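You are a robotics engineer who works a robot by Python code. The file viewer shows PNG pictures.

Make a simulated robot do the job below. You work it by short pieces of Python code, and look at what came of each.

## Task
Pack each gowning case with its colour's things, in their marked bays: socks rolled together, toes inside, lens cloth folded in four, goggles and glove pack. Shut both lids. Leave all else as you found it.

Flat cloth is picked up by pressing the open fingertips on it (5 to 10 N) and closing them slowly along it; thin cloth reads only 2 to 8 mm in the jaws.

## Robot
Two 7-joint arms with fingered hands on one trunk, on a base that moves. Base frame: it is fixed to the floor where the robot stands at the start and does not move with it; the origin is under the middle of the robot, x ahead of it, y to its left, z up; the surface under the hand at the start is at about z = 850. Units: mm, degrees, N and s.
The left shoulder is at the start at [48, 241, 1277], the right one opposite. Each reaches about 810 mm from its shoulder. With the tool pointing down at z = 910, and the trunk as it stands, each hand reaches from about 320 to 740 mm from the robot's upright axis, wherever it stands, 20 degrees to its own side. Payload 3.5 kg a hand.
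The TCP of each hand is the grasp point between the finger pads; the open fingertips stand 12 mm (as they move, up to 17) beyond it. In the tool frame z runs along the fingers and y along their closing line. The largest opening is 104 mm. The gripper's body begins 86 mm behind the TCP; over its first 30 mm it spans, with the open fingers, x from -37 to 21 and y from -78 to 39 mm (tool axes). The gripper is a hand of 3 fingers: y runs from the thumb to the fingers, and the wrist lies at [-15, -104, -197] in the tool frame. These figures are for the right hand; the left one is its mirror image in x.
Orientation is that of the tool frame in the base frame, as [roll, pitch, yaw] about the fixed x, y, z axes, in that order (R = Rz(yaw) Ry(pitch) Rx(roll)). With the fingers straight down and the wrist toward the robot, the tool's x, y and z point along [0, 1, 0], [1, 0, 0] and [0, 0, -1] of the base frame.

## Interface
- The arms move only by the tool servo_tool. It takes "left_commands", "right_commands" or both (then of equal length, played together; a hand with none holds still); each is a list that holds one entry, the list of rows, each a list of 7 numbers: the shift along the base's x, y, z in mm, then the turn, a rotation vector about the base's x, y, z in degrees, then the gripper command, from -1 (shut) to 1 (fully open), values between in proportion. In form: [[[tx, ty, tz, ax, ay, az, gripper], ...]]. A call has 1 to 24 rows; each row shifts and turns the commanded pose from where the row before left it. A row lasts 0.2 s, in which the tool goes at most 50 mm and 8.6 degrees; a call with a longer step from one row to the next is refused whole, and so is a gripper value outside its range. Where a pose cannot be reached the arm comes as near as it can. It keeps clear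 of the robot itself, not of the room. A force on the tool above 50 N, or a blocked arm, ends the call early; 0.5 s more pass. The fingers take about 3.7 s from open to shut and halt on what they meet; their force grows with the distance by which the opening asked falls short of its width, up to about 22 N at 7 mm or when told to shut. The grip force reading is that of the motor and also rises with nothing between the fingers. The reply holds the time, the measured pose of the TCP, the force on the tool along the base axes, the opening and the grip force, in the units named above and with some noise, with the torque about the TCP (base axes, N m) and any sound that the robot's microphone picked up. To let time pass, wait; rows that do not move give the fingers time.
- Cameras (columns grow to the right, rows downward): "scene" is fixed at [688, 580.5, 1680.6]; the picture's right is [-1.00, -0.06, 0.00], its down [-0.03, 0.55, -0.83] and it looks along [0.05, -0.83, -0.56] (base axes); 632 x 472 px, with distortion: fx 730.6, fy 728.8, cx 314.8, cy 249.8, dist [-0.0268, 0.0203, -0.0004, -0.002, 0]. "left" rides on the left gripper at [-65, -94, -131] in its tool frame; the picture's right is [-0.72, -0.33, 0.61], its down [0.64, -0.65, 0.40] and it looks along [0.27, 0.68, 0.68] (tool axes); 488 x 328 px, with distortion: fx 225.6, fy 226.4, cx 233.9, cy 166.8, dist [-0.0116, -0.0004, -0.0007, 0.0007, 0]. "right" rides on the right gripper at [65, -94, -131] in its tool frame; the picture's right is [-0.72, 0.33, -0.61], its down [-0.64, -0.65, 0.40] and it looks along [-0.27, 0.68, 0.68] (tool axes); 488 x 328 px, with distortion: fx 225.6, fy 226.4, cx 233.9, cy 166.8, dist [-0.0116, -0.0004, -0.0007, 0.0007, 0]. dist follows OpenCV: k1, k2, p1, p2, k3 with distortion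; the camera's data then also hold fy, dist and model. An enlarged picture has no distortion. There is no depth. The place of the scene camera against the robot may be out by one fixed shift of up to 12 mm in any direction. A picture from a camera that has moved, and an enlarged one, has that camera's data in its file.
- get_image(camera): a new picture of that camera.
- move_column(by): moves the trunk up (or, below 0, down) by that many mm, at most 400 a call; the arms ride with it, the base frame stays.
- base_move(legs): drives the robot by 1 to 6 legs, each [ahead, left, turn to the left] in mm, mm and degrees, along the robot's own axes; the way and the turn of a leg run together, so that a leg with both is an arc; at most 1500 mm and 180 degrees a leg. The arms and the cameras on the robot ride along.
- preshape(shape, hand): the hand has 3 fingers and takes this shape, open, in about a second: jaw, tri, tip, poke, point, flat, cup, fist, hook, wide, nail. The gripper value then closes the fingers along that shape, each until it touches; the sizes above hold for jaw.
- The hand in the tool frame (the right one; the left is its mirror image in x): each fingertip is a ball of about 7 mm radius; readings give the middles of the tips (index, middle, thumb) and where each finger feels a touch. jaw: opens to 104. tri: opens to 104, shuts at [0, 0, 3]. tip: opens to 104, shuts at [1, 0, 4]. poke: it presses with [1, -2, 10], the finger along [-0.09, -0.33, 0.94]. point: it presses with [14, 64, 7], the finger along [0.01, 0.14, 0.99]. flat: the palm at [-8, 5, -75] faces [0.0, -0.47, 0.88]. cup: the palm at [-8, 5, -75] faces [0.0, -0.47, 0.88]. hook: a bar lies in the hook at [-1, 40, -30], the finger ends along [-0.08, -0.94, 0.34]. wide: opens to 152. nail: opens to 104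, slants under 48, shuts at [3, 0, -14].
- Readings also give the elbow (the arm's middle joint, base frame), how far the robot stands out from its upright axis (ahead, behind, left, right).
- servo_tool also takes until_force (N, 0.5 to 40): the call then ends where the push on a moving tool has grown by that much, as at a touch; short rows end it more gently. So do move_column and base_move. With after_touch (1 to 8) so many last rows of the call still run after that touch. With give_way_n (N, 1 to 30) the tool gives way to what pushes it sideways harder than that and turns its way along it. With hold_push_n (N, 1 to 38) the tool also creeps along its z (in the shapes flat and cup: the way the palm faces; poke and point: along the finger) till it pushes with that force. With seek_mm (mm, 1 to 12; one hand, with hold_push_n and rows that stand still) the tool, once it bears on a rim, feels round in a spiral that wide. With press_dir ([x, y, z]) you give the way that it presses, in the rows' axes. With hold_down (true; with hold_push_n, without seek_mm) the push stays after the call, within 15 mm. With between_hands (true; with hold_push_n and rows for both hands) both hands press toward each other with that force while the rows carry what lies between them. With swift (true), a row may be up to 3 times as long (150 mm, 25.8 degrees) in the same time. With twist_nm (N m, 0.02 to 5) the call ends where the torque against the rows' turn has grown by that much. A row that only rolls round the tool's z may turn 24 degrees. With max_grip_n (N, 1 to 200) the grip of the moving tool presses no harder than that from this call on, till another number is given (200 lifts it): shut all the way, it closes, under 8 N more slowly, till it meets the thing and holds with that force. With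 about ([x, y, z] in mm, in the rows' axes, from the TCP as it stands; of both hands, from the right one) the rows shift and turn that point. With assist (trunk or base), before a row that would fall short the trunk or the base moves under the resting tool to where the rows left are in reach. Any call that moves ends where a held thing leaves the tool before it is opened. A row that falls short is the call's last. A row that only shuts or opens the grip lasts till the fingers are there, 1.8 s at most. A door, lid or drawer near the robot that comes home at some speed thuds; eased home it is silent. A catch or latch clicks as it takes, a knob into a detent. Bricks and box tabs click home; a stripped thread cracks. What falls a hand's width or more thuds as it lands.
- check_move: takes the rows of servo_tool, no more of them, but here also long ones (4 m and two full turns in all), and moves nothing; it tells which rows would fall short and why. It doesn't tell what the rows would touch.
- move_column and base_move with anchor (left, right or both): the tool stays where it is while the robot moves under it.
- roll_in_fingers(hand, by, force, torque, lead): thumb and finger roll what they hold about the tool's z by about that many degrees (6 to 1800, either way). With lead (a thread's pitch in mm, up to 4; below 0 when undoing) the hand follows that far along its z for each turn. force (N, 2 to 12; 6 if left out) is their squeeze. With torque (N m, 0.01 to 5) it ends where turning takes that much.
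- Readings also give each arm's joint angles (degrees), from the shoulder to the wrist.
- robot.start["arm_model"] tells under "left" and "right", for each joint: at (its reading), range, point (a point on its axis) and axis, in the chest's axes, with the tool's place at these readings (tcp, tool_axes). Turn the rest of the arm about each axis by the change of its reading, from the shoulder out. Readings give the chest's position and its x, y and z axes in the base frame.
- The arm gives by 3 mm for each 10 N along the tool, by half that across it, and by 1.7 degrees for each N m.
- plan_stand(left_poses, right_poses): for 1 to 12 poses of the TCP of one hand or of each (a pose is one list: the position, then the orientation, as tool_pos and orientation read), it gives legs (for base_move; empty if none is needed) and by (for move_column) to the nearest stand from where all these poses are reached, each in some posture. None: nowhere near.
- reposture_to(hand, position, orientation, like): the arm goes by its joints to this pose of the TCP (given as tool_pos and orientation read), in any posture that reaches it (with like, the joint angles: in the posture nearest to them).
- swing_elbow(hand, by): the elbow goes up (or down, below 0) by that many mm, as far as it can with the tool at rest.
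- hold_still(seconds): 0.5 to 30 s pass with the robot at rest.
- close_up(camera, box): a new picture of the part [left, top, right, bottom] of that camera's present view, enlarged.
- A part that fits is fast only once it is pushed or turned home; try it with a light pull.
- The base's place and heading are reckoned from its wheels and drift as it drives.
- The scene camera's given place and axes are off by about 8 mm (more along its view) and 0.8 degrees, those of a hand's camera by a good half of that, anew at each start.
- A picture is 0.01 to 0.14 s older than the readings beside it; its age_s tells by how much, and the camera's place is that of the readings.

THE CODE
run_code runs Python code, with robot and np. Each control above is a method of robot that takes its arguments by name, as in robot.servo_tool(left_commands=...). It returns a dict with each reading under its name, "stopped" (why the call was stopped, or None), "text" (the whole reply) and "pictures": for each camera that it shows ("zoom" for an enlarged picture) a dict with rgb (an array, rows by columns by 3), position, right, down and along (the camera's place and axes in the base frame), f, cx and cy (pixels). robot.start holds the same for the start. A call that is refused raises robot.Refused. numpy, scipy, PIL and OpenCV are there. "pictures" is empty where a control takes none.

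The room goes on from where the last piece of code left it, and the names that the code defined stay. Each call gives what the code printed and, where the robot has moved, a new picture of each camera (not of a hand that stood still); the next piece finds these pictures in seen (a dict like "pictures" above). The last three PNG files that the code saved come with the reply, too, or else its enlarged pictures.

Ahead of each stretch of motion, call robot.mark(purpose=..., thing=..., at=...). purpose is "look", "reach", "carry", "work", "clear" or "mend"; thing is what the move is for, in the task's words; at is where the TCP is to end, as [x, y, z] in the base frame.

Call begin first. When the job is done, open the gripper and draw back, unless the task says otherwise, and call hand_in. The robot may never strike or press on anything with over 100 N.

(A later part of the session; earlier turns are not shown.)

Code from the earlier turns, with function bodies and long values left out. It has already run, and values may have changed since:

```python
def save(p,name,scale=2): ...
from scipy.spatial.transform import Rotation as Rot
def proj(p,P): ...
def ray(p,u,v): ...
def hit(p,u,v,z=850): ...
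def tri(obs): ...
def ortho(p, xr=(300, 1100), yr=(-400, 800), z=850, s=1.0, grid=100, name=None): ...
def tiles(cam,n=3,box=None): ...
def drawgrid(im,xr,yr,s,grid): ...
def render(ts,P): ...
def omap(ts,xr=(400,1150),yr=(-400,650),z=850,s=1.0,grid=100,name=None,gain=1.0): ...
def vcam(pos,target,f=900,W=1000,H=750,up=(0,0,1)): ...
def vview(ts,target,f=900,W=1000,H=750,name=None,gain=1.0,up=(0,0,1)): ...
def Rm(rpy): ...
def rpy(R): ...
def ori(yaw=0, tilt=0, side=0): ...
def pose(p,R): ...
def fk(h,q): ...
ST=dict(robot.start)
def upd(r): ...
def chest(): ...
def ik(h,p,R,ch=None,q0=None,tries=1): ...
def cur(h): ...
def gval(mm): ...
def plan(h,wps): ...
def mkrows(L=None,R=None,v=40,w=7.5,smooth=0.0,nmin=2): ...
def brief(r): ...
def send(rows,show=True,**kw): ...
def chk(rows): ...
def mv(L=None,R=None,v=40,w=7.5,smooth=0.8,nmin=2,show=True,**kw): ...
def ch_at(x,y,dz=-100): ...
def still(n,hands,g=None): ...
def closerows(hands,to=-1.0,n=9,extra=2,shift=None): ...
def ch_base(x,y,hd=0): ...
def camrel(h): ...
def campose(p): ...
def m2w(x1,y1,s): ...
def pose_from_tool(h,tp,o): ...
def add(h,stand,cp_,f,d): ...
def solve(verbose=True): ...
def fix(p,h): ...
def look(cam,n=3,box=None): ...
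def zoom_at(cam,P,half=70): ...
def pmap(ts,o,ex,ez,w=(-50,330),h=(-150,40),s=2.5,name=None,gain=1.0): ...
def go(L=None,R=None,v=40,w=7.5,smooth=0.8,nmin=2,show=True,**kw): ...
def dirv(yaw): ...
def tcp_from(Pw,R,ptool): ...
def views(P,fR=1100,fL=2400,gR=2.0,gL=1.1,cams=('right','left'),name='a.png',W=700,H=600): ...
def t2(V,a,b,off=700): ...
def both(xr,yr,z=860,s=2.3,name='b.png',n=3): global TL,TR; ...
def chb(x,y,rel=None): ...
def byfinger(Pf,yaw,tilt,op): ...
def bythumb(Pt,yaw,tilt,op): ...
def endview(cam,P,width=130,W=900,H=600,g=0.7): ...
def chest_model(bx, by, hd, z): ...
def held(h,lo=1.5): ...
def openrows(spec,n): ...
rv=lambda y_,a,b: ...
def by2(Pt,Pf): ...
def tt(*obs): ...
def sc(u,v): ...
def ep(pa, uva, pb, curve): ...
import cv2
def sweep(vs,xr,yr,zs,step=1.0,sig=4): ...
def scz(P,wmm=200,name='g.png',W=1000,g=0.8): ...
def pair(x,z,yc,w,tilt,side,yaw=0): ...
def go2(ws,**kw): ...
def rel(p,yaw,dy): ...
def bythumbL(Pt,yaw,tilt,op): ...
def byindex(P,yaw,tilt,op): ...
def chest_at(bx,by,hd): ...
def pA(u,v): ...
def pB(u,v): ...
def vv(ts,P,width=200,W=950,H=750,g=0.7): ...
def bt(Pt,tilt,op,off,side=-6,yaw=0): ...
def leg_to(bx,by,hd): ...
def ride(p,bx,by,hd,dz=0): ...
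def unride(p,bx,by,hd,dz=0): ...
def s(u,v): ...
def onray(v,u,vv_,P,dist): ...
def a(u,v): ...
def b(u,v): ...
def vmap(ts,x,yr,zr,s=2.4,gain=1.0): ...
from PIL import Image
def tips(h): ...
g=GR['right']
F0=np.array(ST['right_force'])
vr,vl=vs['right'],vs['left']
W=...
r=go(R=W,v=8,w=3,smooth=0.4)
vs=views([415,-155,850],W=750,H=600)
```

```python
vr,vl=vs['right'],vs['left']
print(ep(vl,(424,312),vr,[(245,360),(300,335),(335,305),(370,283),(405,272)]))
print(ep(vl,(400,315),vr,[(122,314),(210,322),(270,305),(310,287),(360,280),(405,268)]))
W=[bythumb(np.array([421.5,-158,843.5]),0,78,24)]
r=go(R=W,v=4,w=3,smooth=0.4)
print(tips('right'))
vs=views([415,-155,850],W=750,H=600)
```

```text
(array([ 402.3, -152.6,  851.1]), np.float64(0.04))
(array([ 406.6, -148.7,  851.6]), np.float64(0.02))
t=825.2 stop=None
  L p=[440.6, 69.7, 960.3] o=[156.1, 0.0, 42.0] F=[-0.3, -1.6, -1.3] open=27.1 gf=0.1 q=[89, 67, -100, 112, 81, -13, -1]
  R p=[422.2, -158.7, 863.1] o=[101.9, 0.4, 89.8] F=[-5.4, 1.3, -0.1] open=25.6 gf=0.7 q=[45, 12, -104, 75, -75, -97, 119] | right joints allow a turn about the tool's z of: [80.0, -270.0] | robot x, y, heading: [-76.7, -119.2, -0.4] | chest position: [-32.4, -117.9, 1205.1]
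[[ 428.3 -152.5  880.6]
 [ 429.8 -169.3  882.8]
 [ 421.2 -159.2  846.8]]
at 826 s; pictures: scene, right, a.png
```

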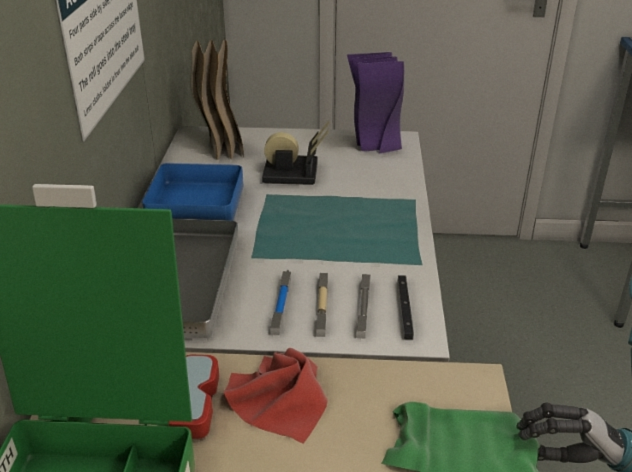

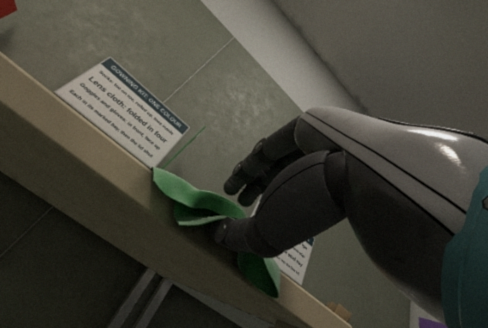

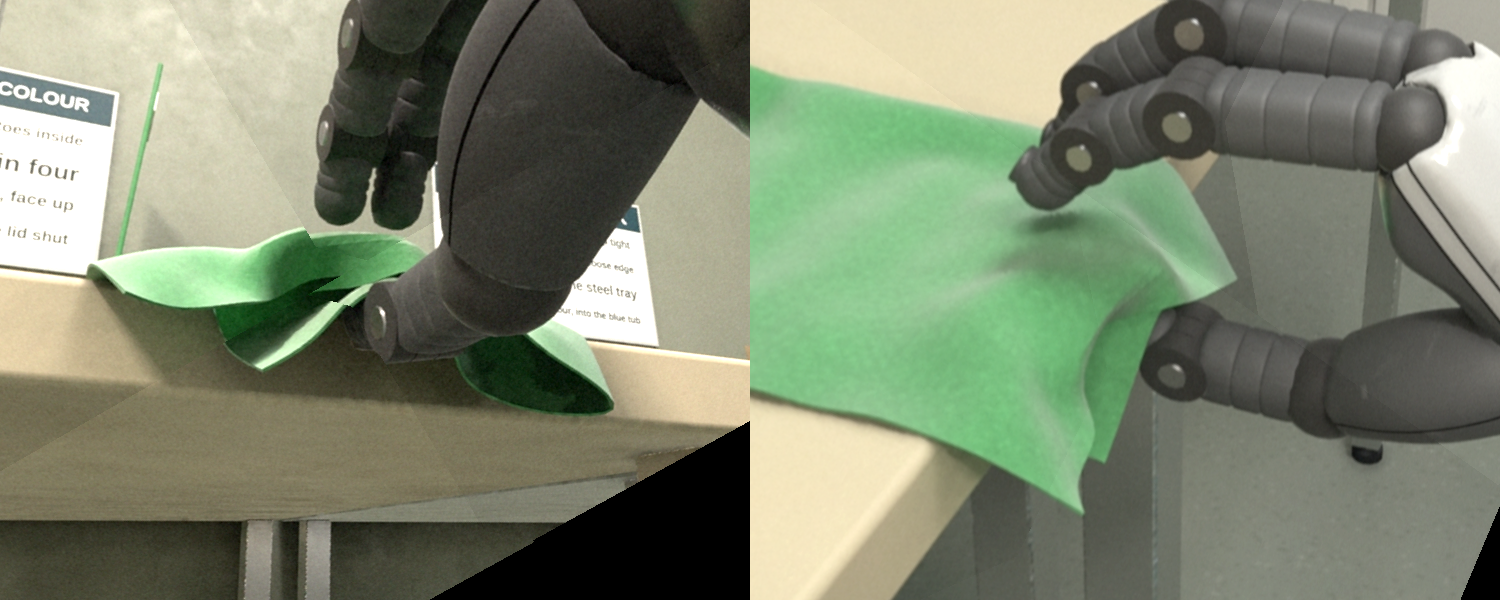

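```python
r=send(closerows(['right'],n=6,extra=2,shift={'right':[-1.5,0,-8.5]}),max_grip_n=16)
print(tips('right'),r.get('right_touch'))
vs=views([415,-155,850],W=750,H=600)
```

```text
t=827.4 stop=None
  L p=[440.6, 69.7, 960.3] o=[156.1, 0.0, 42.0] F=[-0.5, -1.3, -1.5] open=27.1 gf=0.1 q=[89, 67, -100, 112, 81, -13, -1]
  R p=[420.9, -158.7, 854.8] o=[101.8, 0.3, 89.8] F=[-5.4, 1.8, 0.3] open=8.5 gf=15.5 q=[44, 11, -104, 72, -75, -97, 121] | left_mean force: [-0.53, -1.25, -1.37] | right_mean force: [-5.36, 1.79, 0.14] | right joints allow a turn about the tool's z of: [80.0, -280.0] | robot x, y, heading: [-76.7, -119.2, -0.4] | chest position: [-32.5, -117.9, 1205.1]
[[ 425.1 -153.2  861.4]
 [ 424.9 -169.6  863. ]
 [ 419.3 -158.2  850.1]] None
at 828 s; pictures: scene, right, a.png
```

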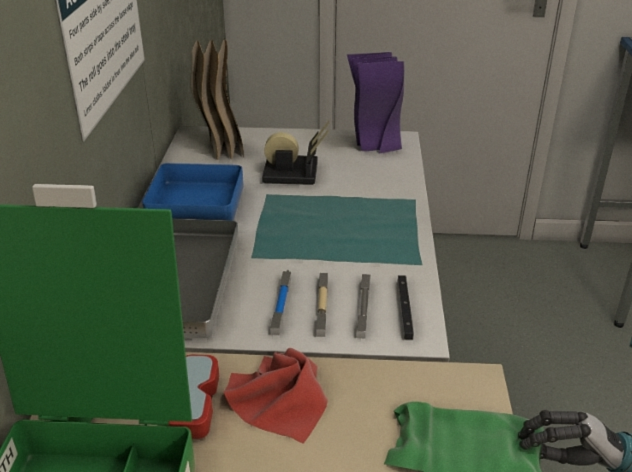

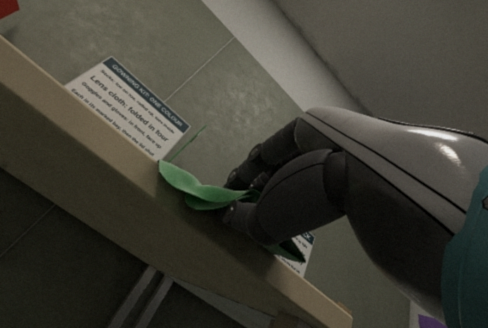

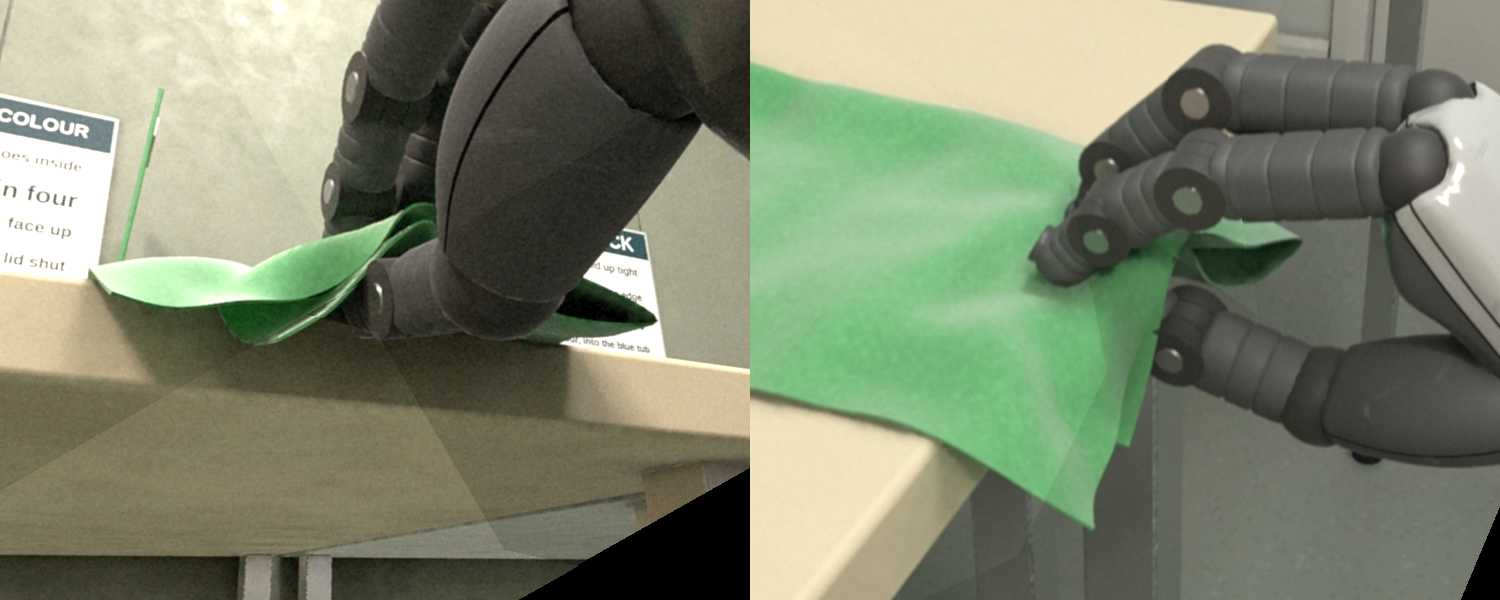

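```python
robot.mark(purpose="carry", thing="green lens cloth", at=[480,-200,1172])
pl,Rl=cur('left')
WR=[(np.array([422,-159,890.]),ori(0,72),0),(np.array([440,-160,970.]),ori(0,48),0),(np.array([470,-165,1050.]),ori(0,24),0),(np.array([490,-175,1110.]),ori(-6,10),0),(np.array([500,-200,1172.]),ori(-15,5),0)]
WL=[(pl+[0,0,10],Rl,27),(np.array([432,60,1000.]),ori(-50,20),27),(np.array([425,50,1040.]),ori(-52,15),27),(np.array([420,45,1065.]),ori(-54,12),27),(np.array([420,40,1085.]),ori(-55,10),27)]
r=go(L=WL,R=WR,v=20,w=6)
held('right',3)
upd(robot.hold_still(seconds=1.5))
v1=endview('left',[500,-200,1065],width=330,W=700,H=700)
v2=endview('right',[500,-200,1040],width=260,W=700,H=700)
Image.fromarray(np.hstack([v1['rgb'],v2['rgb']])).save('a.png')
S=scz([500,-200,1065],wmm=380,name='g.png')
```

```text
t=832.5 stop=None
  L p=[420.5, 40.6, 1084.8] o=[170.0, -0.2, 35.0] F=[-0.1, -0.6, -0.6] open=27.1 gf=0.1 q=[107, 59, -91, 112, 99, -48, -2]
  R p=[500.1, -200.1, 1170.3] o=[175.0, -0.3, 75.1] F=[-0.2, 1.2, -0.4] open=3.1 gf=16.6 q=[98, 13, -60, 87, 43, -110, 68] | left joints allow a turn about the tool's z of: [170.0, -190.0] | right joints allow a turn about the tool's z of: [70.0, -120.0] | robot x, y, heading: [-78.8, -121.6, -0.6] | chest position: [-32.2, -118.0, 1204.4]
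at 834 s; pictures: scene, right, left, a.png, g.png
```

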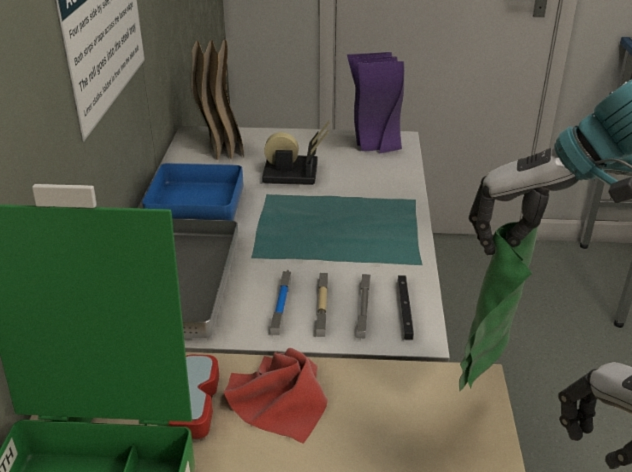

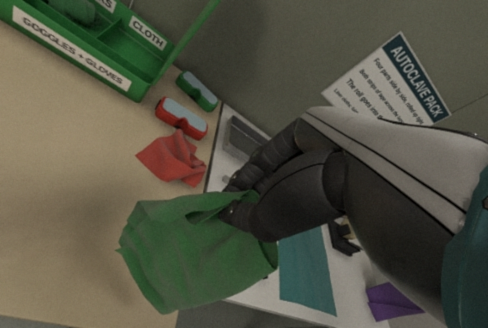

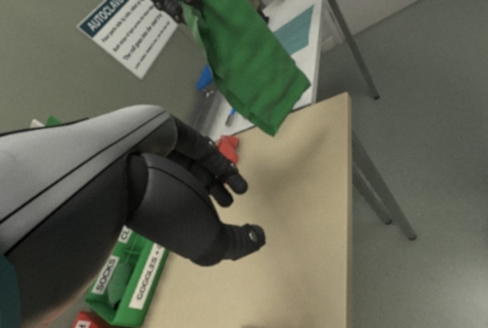

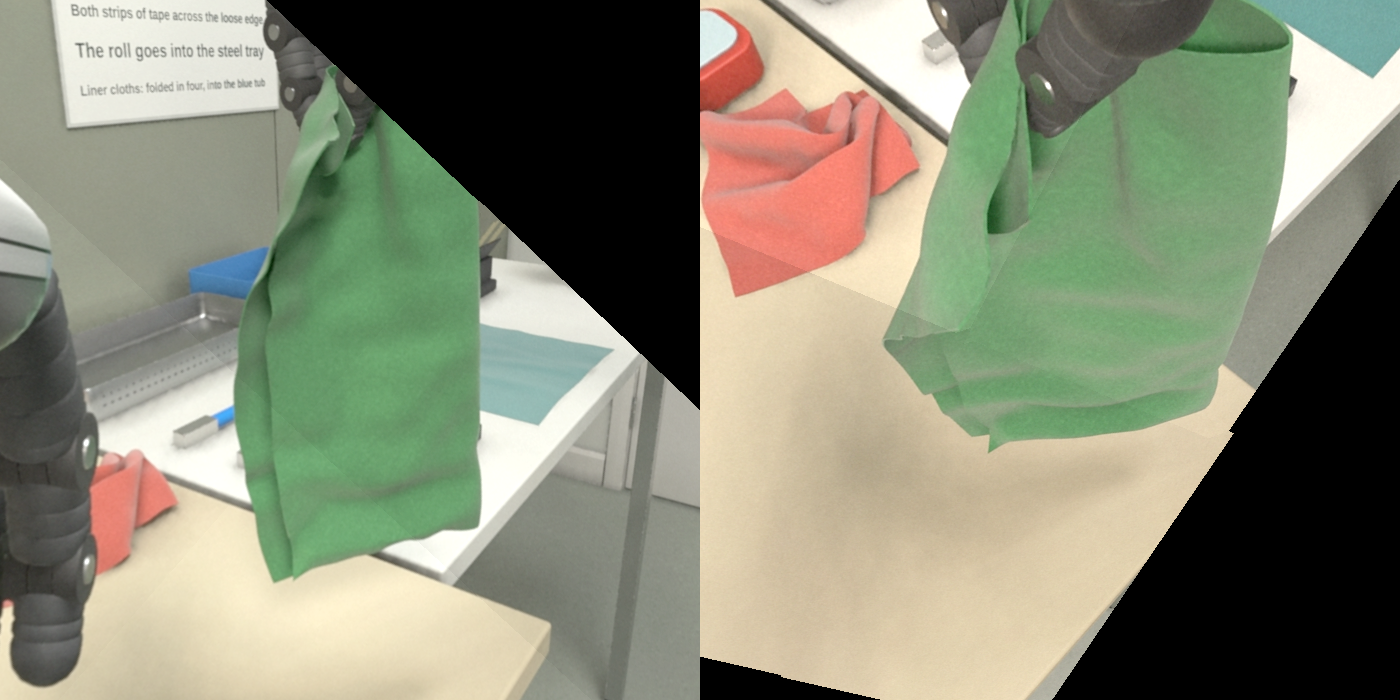

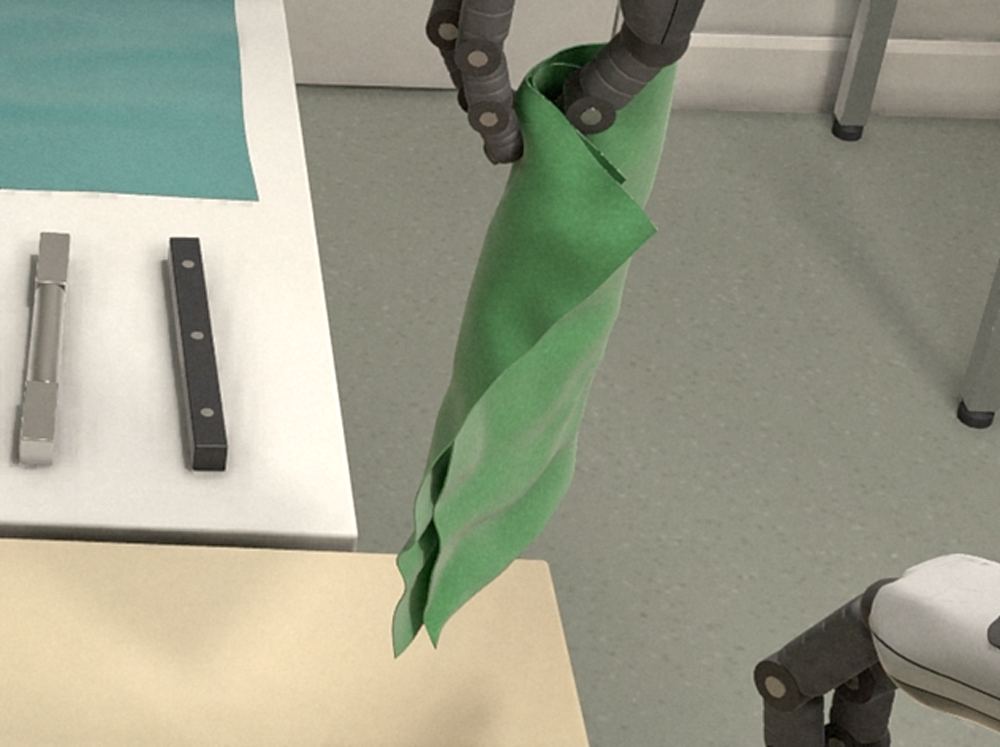

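```python
print('inner',tt((v1,294,579),(S,436,648)), tt((v1,294,579),(v2,290,452)))
print('outer',tt((v1,274,582),(S,395,658)))
print('tube bottom',tt((v1,478,526),(v2,508,408)))
print('top corner',tt((S,657,231),(v2,186,343)), 'bottom-layer corner',tt((S,624,182),(v2,330,228)))
print(tips('right'))
for (bx,by,hd) in [(243,200,19),(243,150,12)]:
    ch=chest_at(bx,by,hd); ch=(ch[0]+Rot.from_euler('z',hd,degrees=True).apply([24,0,-70]),ch[1])
    print(bx,by,hd,ch[0].round())
    for p,R in [([930,-20,1165],ori(0,0)),([960,-20,1080],ori(0,0)),([1050,-20,1030],ori(0,10)),([1110,-20,980],ori(0,20)),([1060,-20,950],ori(0,25)),([1018,-20,875],ori(0,25)),([1018,-20,875],ori(10,25)),([1110,-20,980],ori(15,20)),([1110,-20,980],ori(-15,20))]:
        e,q,el=ik('right',p,R,ch=ch,tries=3); print(p,round(e,1),q.round(),el.round())
```

```text
inner ([513.2, -170.3, 951.4], array([1.5, 1.5])) ([515.8, -173.8, 946.5], array([0.8, 0.8]))
outer ([527.8, -172.4, 942.8], array([1.7, 1.7]))
tube bottom ([454.2, -260.5, 953.1], array([1.2, 1.2]))
top corner ([473.1, -132.5, 1179.9], array([0.2, 0.2])) bottom-layer corner ([475.9, -169.3, 1173.3], array([0.8, 0.8]))
[[ 510.6 -196.5 1168.3]
 [ 504.3 -211.7 1168.6]
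 [ 495.6 -198.4 1168.9]]
243 200 19 [ 308.  227. 1134.]
[930, -20, 1165] 0.0 [ 101.   54.  -46.   80.   57. -106.   30.] [ 664. -149. 1164.]
[960, -20, 1080] 0.0 [ 90.  57. -49.  82.  57. -93.  32.] [ 657. -163. 1127.]
[1050, -20, 1030] 0.0 [ 86.  52. -53.  68.  50. -71.  28.] [ 671. -138. 1108.]
[1110, -20, 980] 0.0 [ 82.  47. -58.  55.  44. -49.  30.] [ 680. -116. 1088.]
[1060, -20, 950] 0.0 [ 73.  60. -63.  80.  32. -47.  54.] [ 641. -176. 1074.]
[1018, -20, 875] 0.0 [ 64.  65. -68.  89.  18. -44.  72.] [ 617. -198. 1058.]
[1018, -20, 875] 0.0 [ 65.  68. -69.  87.  27. -31.  60.] [ 610. -207. 1065.]
[1110, -20, 980] 0.0 [ 79.  45. -45.  47.  62. -46.  -4.] [ 680. -111. 1081.]
[1110, -20, 980] 0.0 [ 85.  43. -64.  55.  31. -58.  52.] [ 689.  -96. 1094.]
243 150 12 [ 311.  169. 1134.]
[930, -20, 1165] 0.0 [ 104.   36.  -51.   73.   54. -103.   33.] [ 661. -167. 1178.]
[960, -20, 1080] 0.0 [ 94.  39. -53.  74.  52. -93.  35.] [ 661. -177. 1134.]
[1050, -20, 1030] 0.0 [ 91.  33. -58.  57.  45. -70.  30.] [ 672. -146. 1118.]
[1110, -20, 980] 0.0 [ 88.  27. -62.  40.  41. -46.  31.] [ 678. -115. 1100.]
[1060, -20, 950] 0.0 [ 78.  41. -65.  72.  27. -51.  53.] [ 648. -187. 1063.]
[1018, -20, 875] 0.0 [ 69.  46. -69.  82.  16. -50.  67.] [ 624. -212. 1032.]
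[1018, -20, 875] 0.0 [ 68.  49. -67.  80.  25. -38.  55.] [ 617. -225. 1034.]
[1110, -20, 980] 0.1 [ 87.  26. -50.  32.  58. -43.  -4.] [ 678. -112. 1099.]
[1110, -20, 980] 0.0 [ 91.  21. -68.  36.  30. -54.  51.] [ 682.  -83. 1110.]
at 834 s; pictures: none, as the robot has not moved
```

```python
pr,_=cur('right'); pl,_=cur('left')
e=ride(pr,243,200,19); print(e,ride(pl,243,200,19))
robot.mark(purpose="carry", thing="green lens cloth", at=[float(x) for x in e.round()])
r=upd(robot.base_move(legs=[leg_to(243,200,19)])); brief(r)
held('right',2)
r=upd(robot.move_column(by=-72,anchor='both')); brief(r)
held('right',2)
```

```text
[ 814.3  320.7 1170.9] [ 658.7  520.3 1085. ]
t=837.3 stop=None
  L p=[652.0, 528.3, 1084.8] o=[169.9, -0.2, 55.6] F=[0.4, -0.8, -0.5] open=27.1 gf=0.1 q=[107, 59, -91, 112, 98, -48, -1]
  R p=[811.1, 332.0, 1171.1] o=[174.9, -0.3, 95.7] F=[-0.6, 0.4, -0.5] open=3.1 gf=16.2 q=[98, 13, -60, 87, 43, -110, 68] | robot x, y, heading: [240.2, 203.1, 19.8] | chest position: [283.8, 221.4, 1204.5]
t=838.9 stop=None
  L p=[651.9, 528.7, 1085.5] o=[169.9, -0.3, 55.6] F=[0.7, -1.3, -0.6] open=27.1 gf=0.1 q=[117, 60, -84, 113, 104, -57, 1]
  R p=[811.6, 332.2, 1171.4] o=[174.9, -0.3, 95.8] F=[-0.8, 1.0, 0.1] open=3.1 gf=16.0 q=[111, 12, -59, 84, 50, -115, 67] | robot x, y, heading: [240.4, 203.4, 19.8] | chest position: [305.5, 229.4, 1134.8]
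at 839 s; pictures: scene, right, left
```

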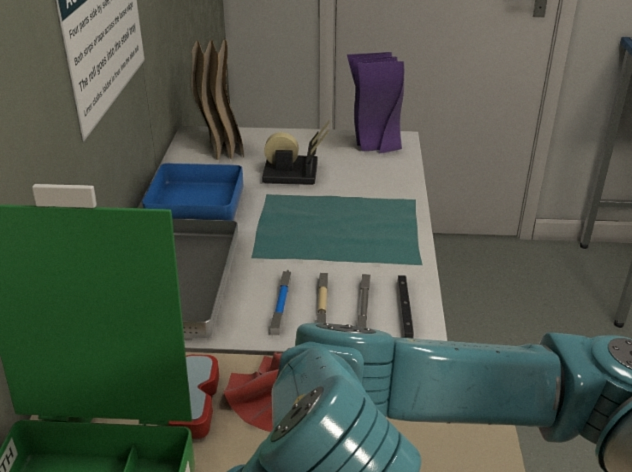

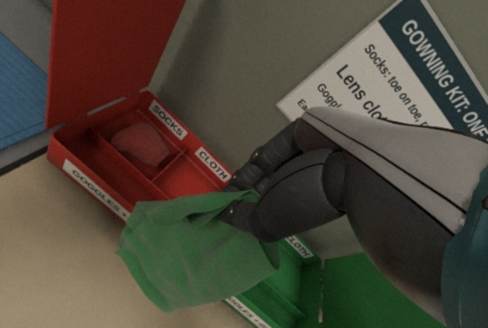

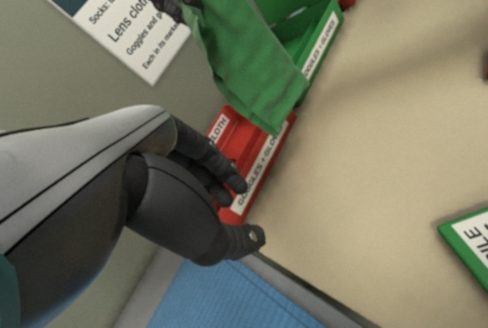

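```python
robot.mark(purpose="carry", thing="green lens cloth", at=[945,-12,1165])
WR=[(np.array([880,150,1170.]),ori(12,4),0),(np.array([945,-12,1165.]),ori(16,3),0)]
WL=[(np.array([725,400,1055.]),ori(-35,10),27),(np.array([800,255,1020.]),ori(-37,10),27)]
r=go(L=WL,R=WR,v=24,w=5)
held('right',2)
upd(robot.hold_still(seconds=2))
v1=endview('left',[990,-20,980],width=400,W=750,H=750)
v2=endview('right',[985,-20,950],width=300,W=750,H=750)
Image.fromarray(np.hstack([v1['rgb'],v2['rgb']])).save('a.png')
S=scz([990,-40,1000],wmm=380,name='g.png')
both((880,1160),(-130,90),z=894,s=2.6)
```

```text
t=842.9 stop=None
  L p=[800.7, 253.7, 1020.0] o=[170.1, 0.2, 53.0] F=[0.6, -0.5, -0.8] open=27.1 gf=0.0 q=[112, 5, -92, 81, 83, -46, 26]
  R p=[944.8, -12.2, 1164.3] o=[176.8, 0.1, 105.7] F=[-0.8, 0.8, 0.6] open=3.1 gf=16.1 q=[114, 59, -62, 76, 73, -91, 16] | left joints allow a turn about the tool's z of: [60.0, -90.0] | right joints allow a turn about the tool's z of: [110.0, -60.0] | robot x, y, heading: [240.4, 203.4, 19.8] | chest position: [305.8, 229.5, 1133.1]
at 845 s; pictures: scene, right, left, a.png, g.png, b.png
```

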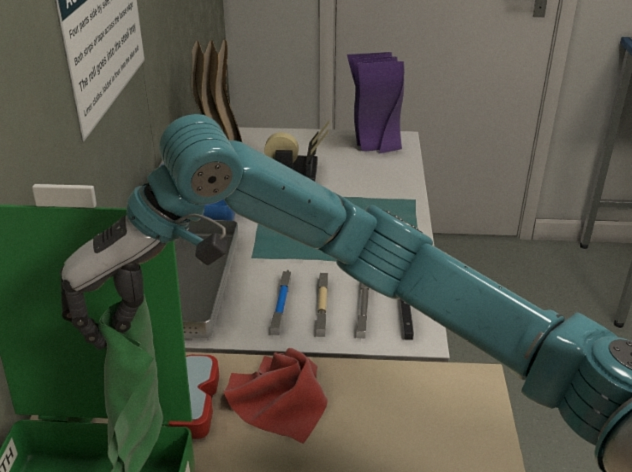

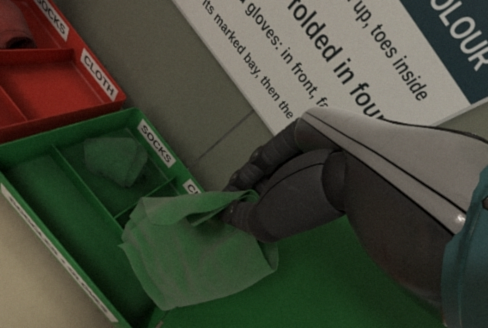

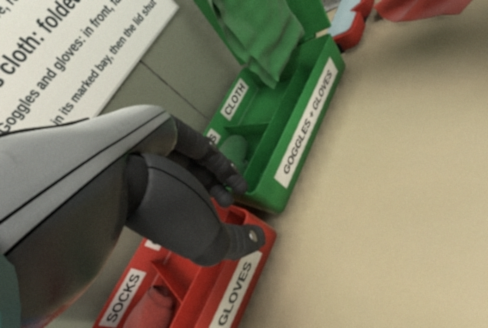

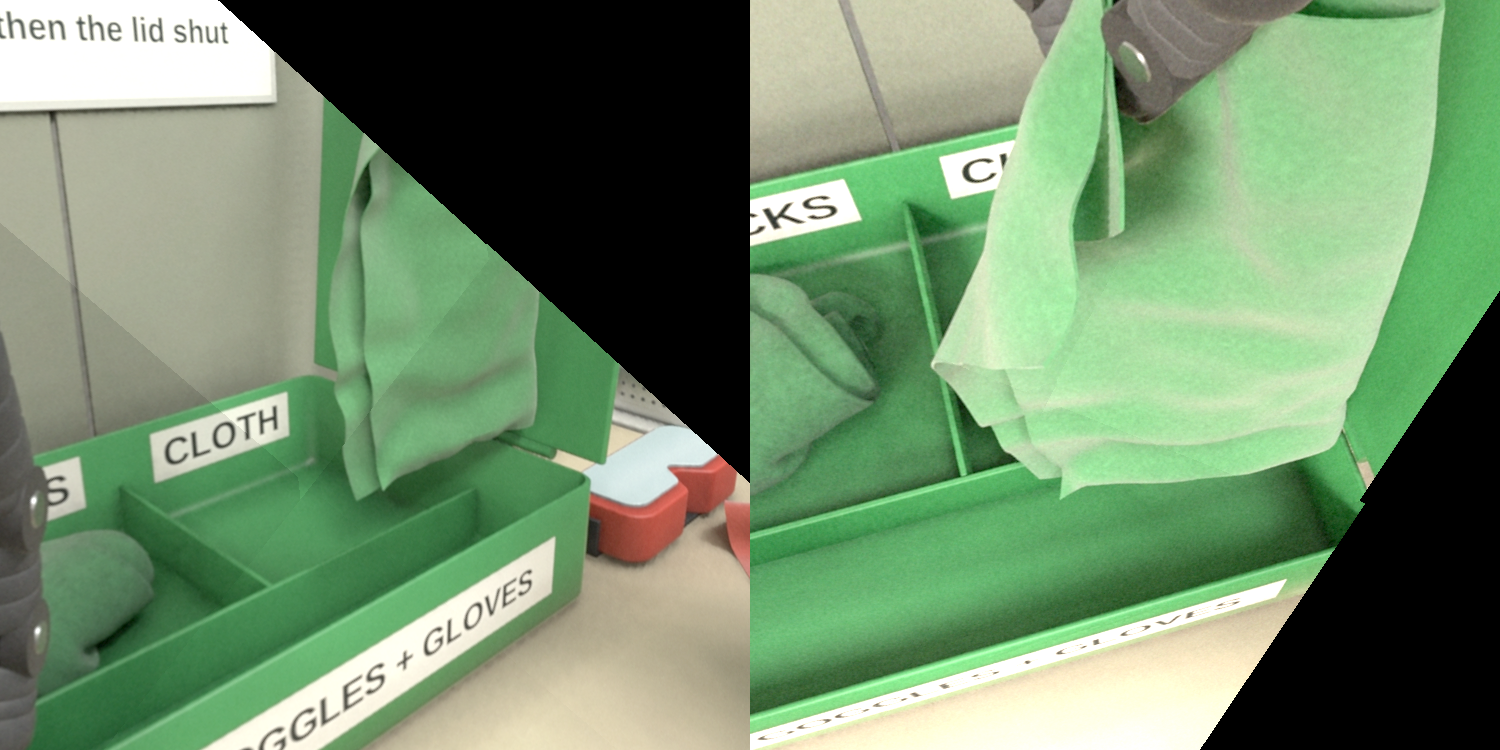

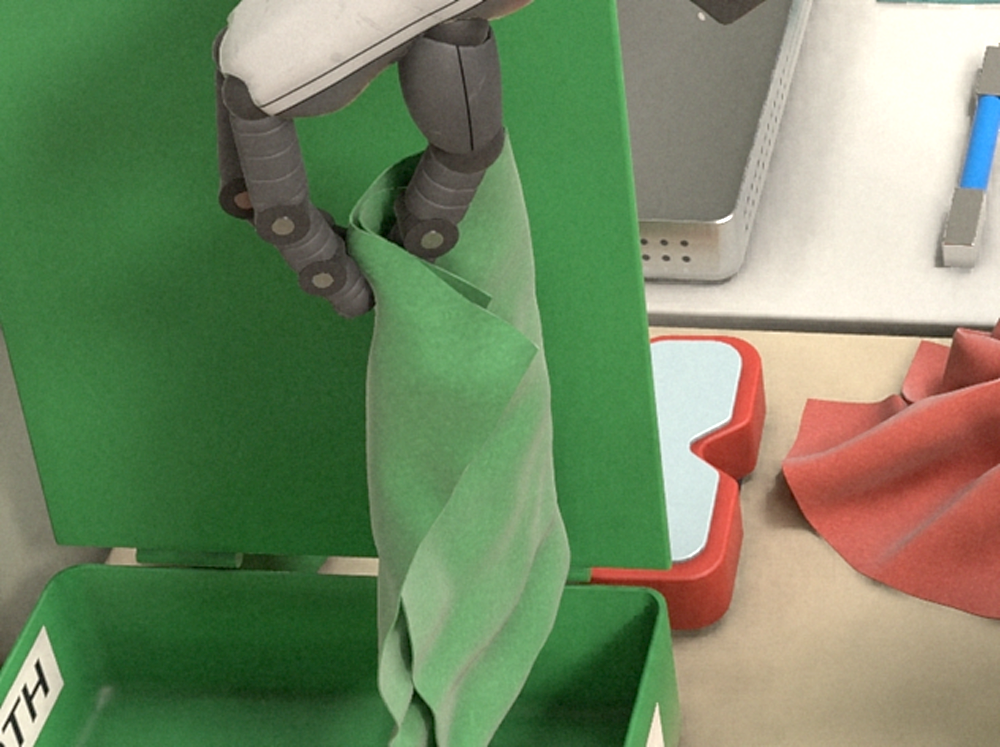

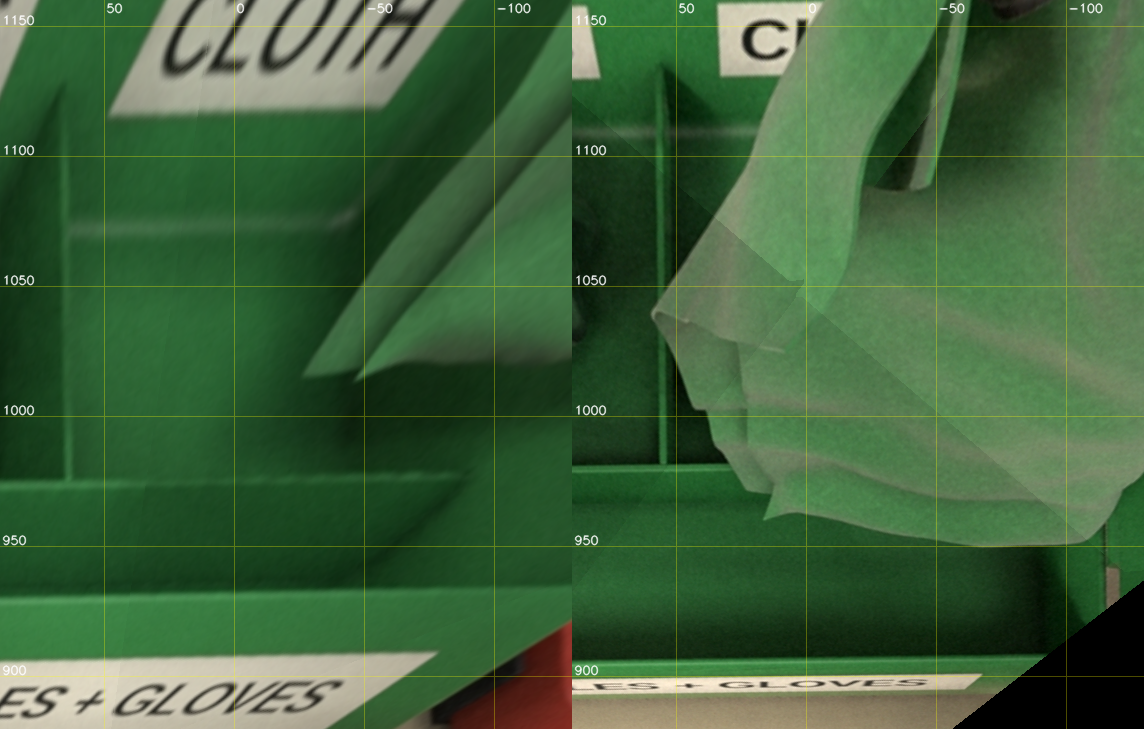

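```python
print('T',tt((v1,270,585),(v2,213,474)),hit(v1,270,585,894),hit(v2,213,474,894))
print('back end',tt((v1,123,487),(v2,155,203)),hit(v1,123,487,894),hit(v2,155,203,894))
print('right end',hit(v1,475,491,894),hit(v1,475,491,897))
print('inner',tt((v1,382,490),(v2,311,497)))
print('outer',tt((v1,356,500),(v2,298,478)))
print('tube',tt((v1,535,425),(v2,585,447)))
print('rim FR',tt((v1,588,480),(v2,585,547),(S,657,594)), 'rim BR', tt((v1,305,376),(S,62,570)))
print('topcorner',tt((S,537,347),(v2,183,364)))
```

```text
T ([986.2, 56.1, 885.6], array([0.4, 0.4])) [975.8  63.7 894. ] [982.6  55.1 894. ]
back end ([1141.9, 57.1, 884.4], array([0.1, 0.1])) [1123.7   65.6  894. ] [1134.3   56.1  894. ]
right end [974.  -87.6 894. ] [970.1 -83.  897. ]
inner ([945.4, 16.5, 940.9], array([0.2, 0.2]))
outer ([958.6, 20.3, 931.4], array([1.4, 1.4]))
tube ([935.1, -90.7, 947.9], array([0.4, 0.4]))
rim FR ([898.2, -85.2, 933.2], array([3.8, 4.6, 5.3])) rim BR ([1139.5, -93.2, 925.9], array([3.4, 3.4]))
topcorner ([887.0, 32.6, 1175.8], array([1.8, 1.8]))
at 845 s; pictures: none, as the robot has not moved
```

```python
robot.mark(purpose="work", thing="green lens cloth", at=[1070,-6,1012])
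WR=[(np.array([963,-6,1095.]),ori(14,3),0),(np.array([1000,-6,1072.]),ori(10,6),0),(np.array([1038,-6,1040.]),ori(6,10),0),(np.array([1070,-6,1012.]),ori(3,13),0)]
r=go(R=WR,v=11,w=4)
held('right',2)
def bayv(P=[1040,-20,900],wl=330,wr=260,ws=300):
    global v1,v2,S
    v1=endview('left',P,width=wl,W=750,H=750)
    v2=endview('right',P,width=wr,W=750,H=750)
    Image.fromarray(np.hstack([v1['rgb'],v2['rgb']])).save('a.png')
    S=scz([P[0],P[1]-30,P[2]+50],wmm=ws,name='g.png')
bayv()
```

```text
t=849.9 stop=None
  L p=[800.6, 254.1, 1020.1] o=[170.1, 0.2, 53.0] F=[0.7, -0.6, -0.8] open=27.1 gf=0.0 q=[112, 5, -92, 81, 83, -46, 26]
  R p=[1069.5, -5.7, 1012.4] o=[167.3, -0.1, 93.1] F=[-1.7, 0.6, -0.8] open=3.1 gf=16.0 q=[94, 53, -65, 64, 55, -59, 28] | right joints allow a turn about the tool's z of: [70.0, -40.0] | robot x, y, heading: [240.4, 203.4, 19.8] | chest position: [305.9, 229.5, 1133.1]
at 850 s; pictures: scene, right, a.png, g.png
```

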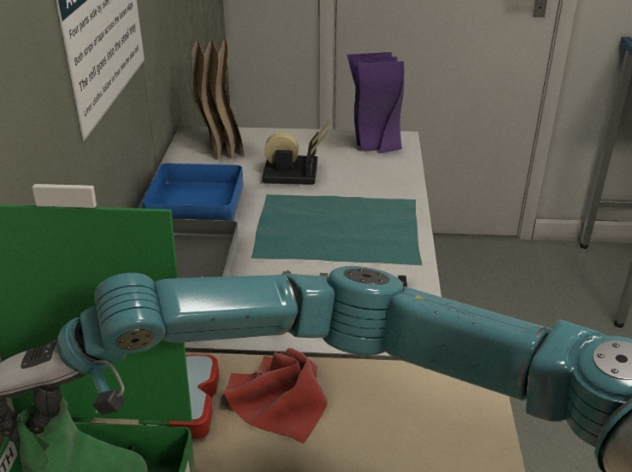

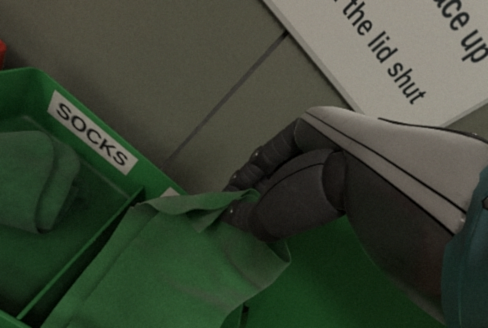

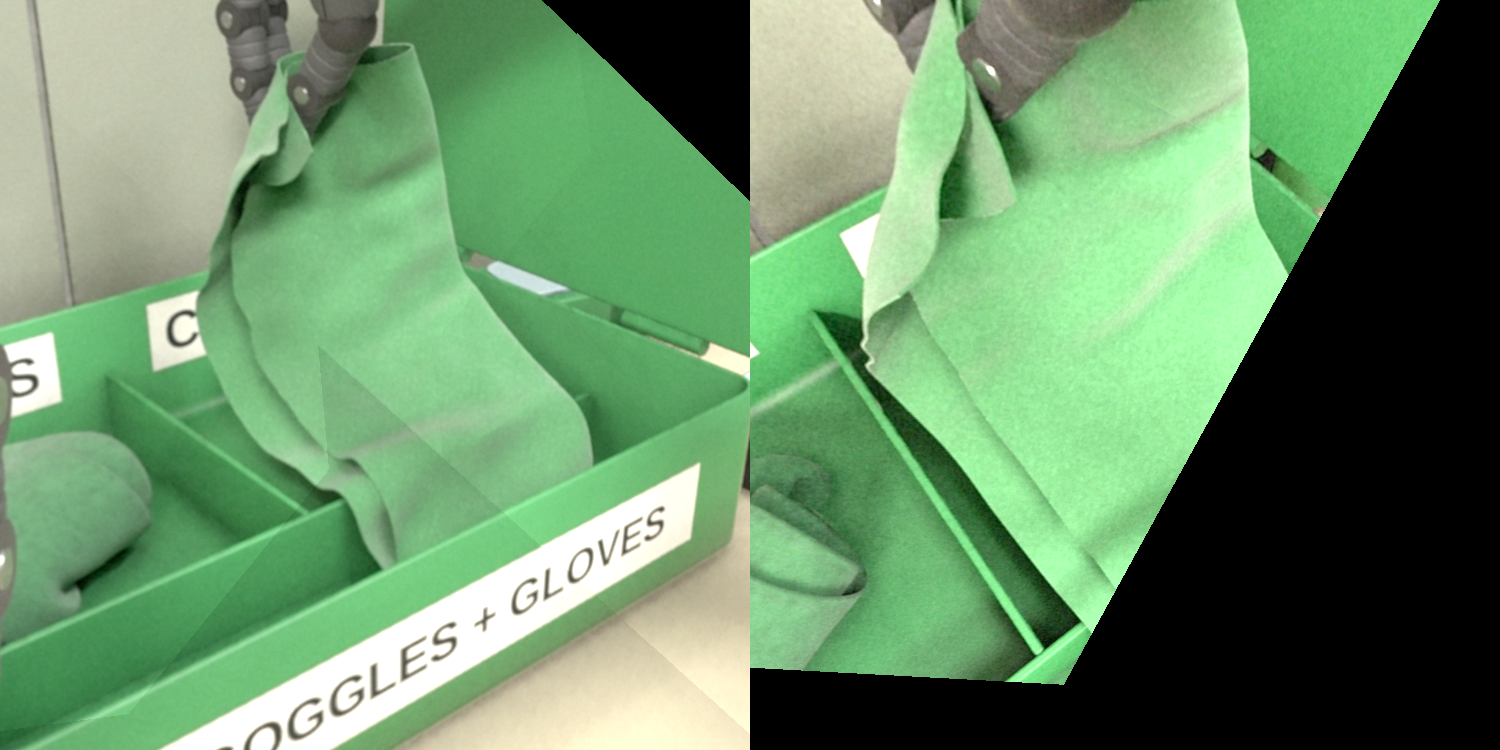

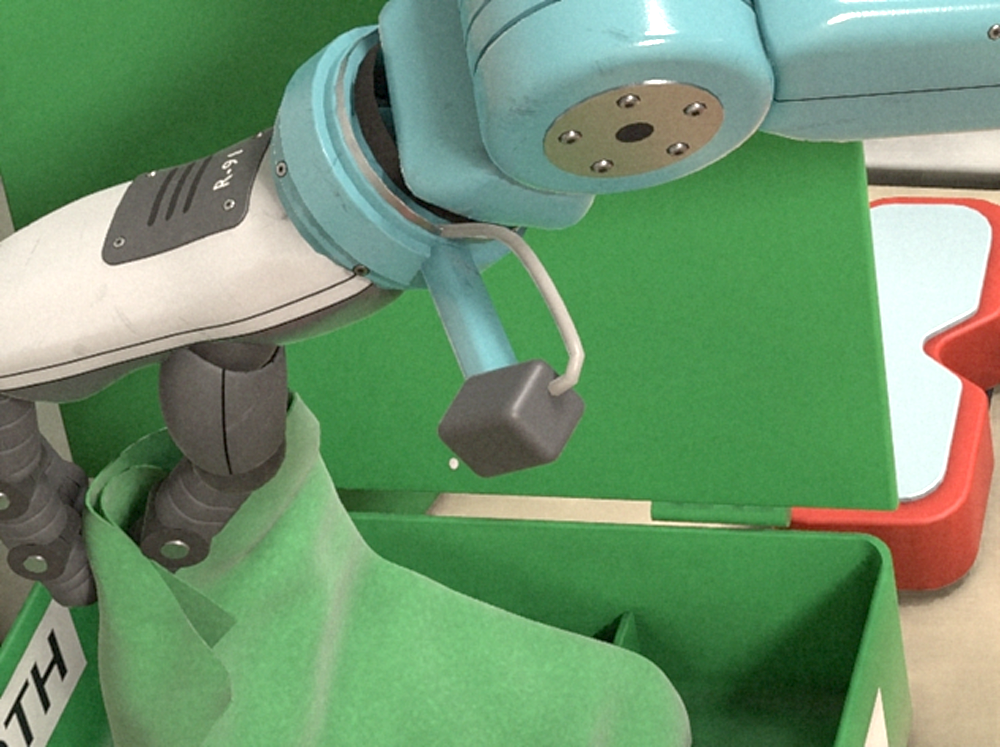

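```python
robot.mark(purpose="work", thing="green lens cloth", at=[1112,-6,1020])
WR=[(np.array([1095,-6,1015.]),ori(0,16),0),(np.array([1112,-6,1020.]),ori(-2,18),0)]
r=go(R=WR,v=8,w=3)
held('right',2)
bayv([1035,-20,910])
```

```text
t=851.8 stop=None
  L p=[800.6, 254.0, 1020.1] o=[170.1, 0.2, 53.0] F=[0.8, -0.6, -1.1] open=27.1 gf=0.0 q=[112, 5, -92, 81, 83, -46, 26]
  R p=[1111.7, -6.0, 1020.0] o=[162.1, -0.2, 87.8] F=[-1.6, 0.4, -0.4] open=3.1 gf=15.8 q=[96, 46, -67, 51, 49, -53, 31] | right joints allow a turn about the tool's z of: [50.0, -30.0] | robot x, y, heading: [240.4, 203.4, 19.8] | chest position: [305.7, 229.4, 1133.4]
at 852 s; pictures: scene, right, a.png, g.png
```

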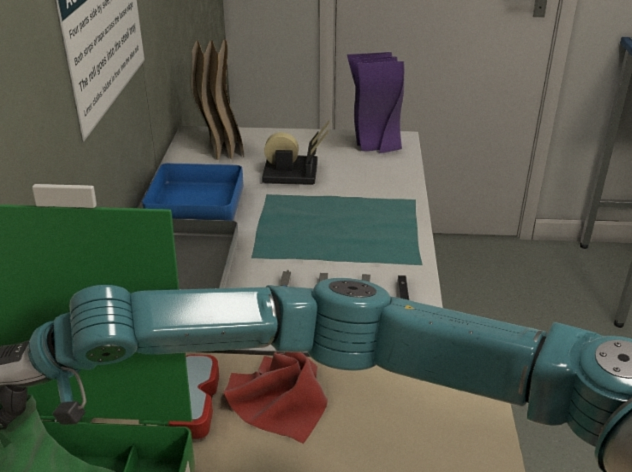

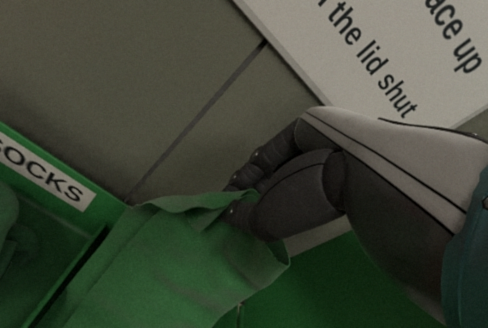

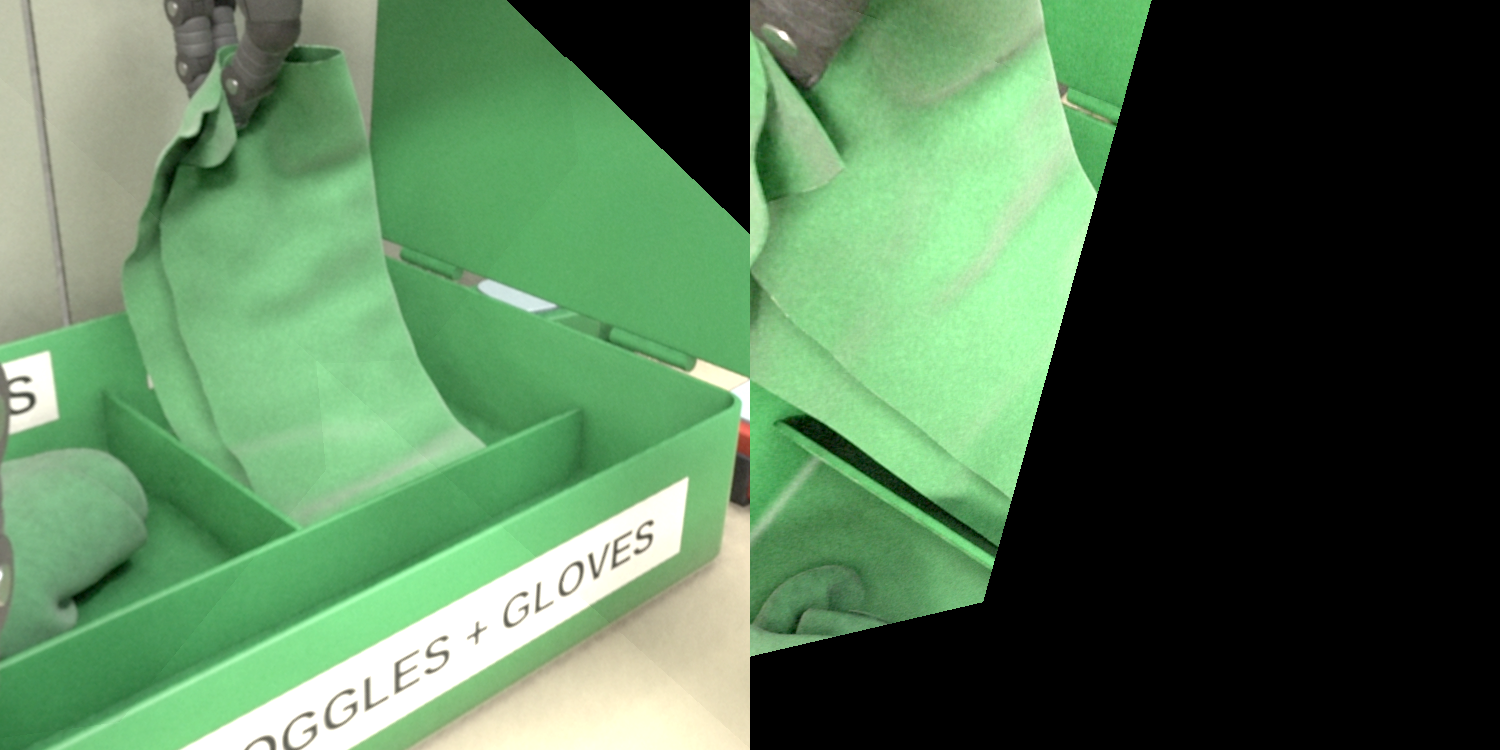

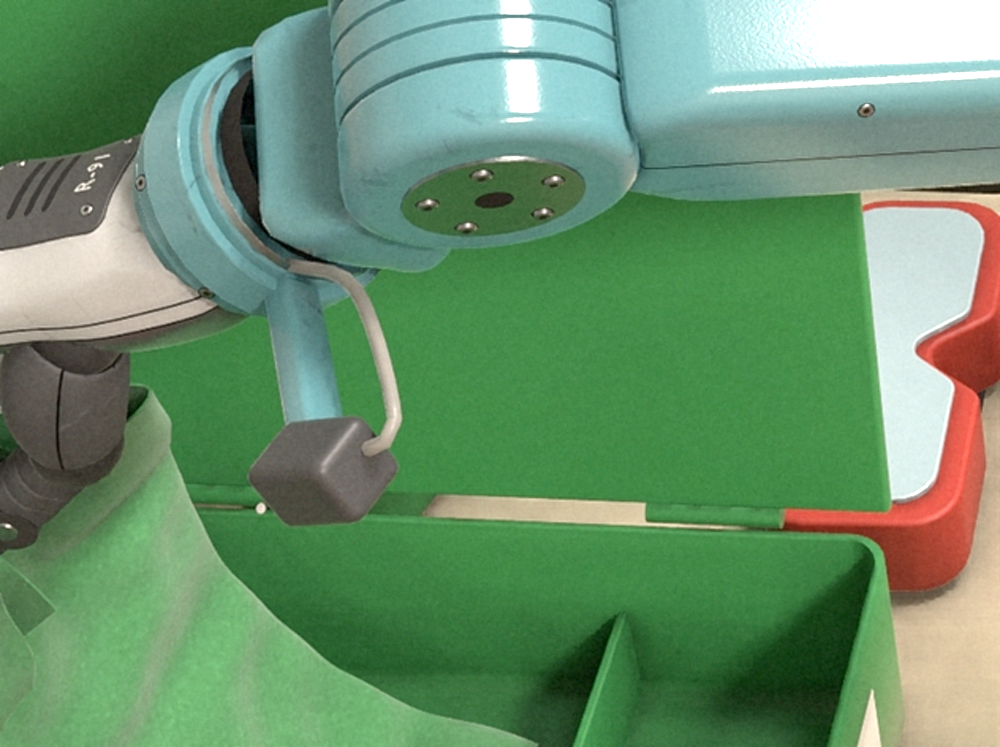

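```python
Z=robot.close_up(camera='scene',box=[60,400,180,472])['pictures']['zoom']
im=cv2.resize(Z['rgb'],None,fx=2,fy=2,interpolation=cv2.INTER_CUBIC).astype(float); im=(255*np.clip(im/np.percentile(im,97),0,1)**0.8).astype(np.uint8); Image.fromarray(im).save('z.png'); print(im.shape)
print('tube pts',[hit(S,*uv,858).round() for uv in [(535,744),(450,720)]])
print('div top',hit(S,621,614,890).round(),hit(S,590,745,890).round(), 'div foot',hit(S,638,680,854).round())
print(ep(v1,(484,444),S,[(165,435),(220,555),(330,660),(430,712),(535,744)]))
print(ep(v1,(450,410),S,[(165,435),(220,555),(330,660),(430,712),(535,744)]))
print(ep(v1,(400,310),S,[(165,435),(220,555),(330,660),(430,712),(535,744)]))
print(tt((v1,579,409),(S,623,614)))
```

```text
(944, 1264, 3)
tube pts [array([1006.,  -75.,  858.]), array([1034.,  -82.,  858.])]
div top [981. -99. 890.] [977. -50. 890.] div foot [ 982. -104.  854.]
(array([1025.2,  -79.8,  859. ]), np.float64(0.02))
(array([1085.9, -114.7,  842.7]), np.float64(0.85))
(array([1040.5,  -38.8,  934.3]), np.float64(0.0))
([981.1, -96.9, 890.5], array([1.5, 1.5]))
at 852 s; pictures: z.png
```

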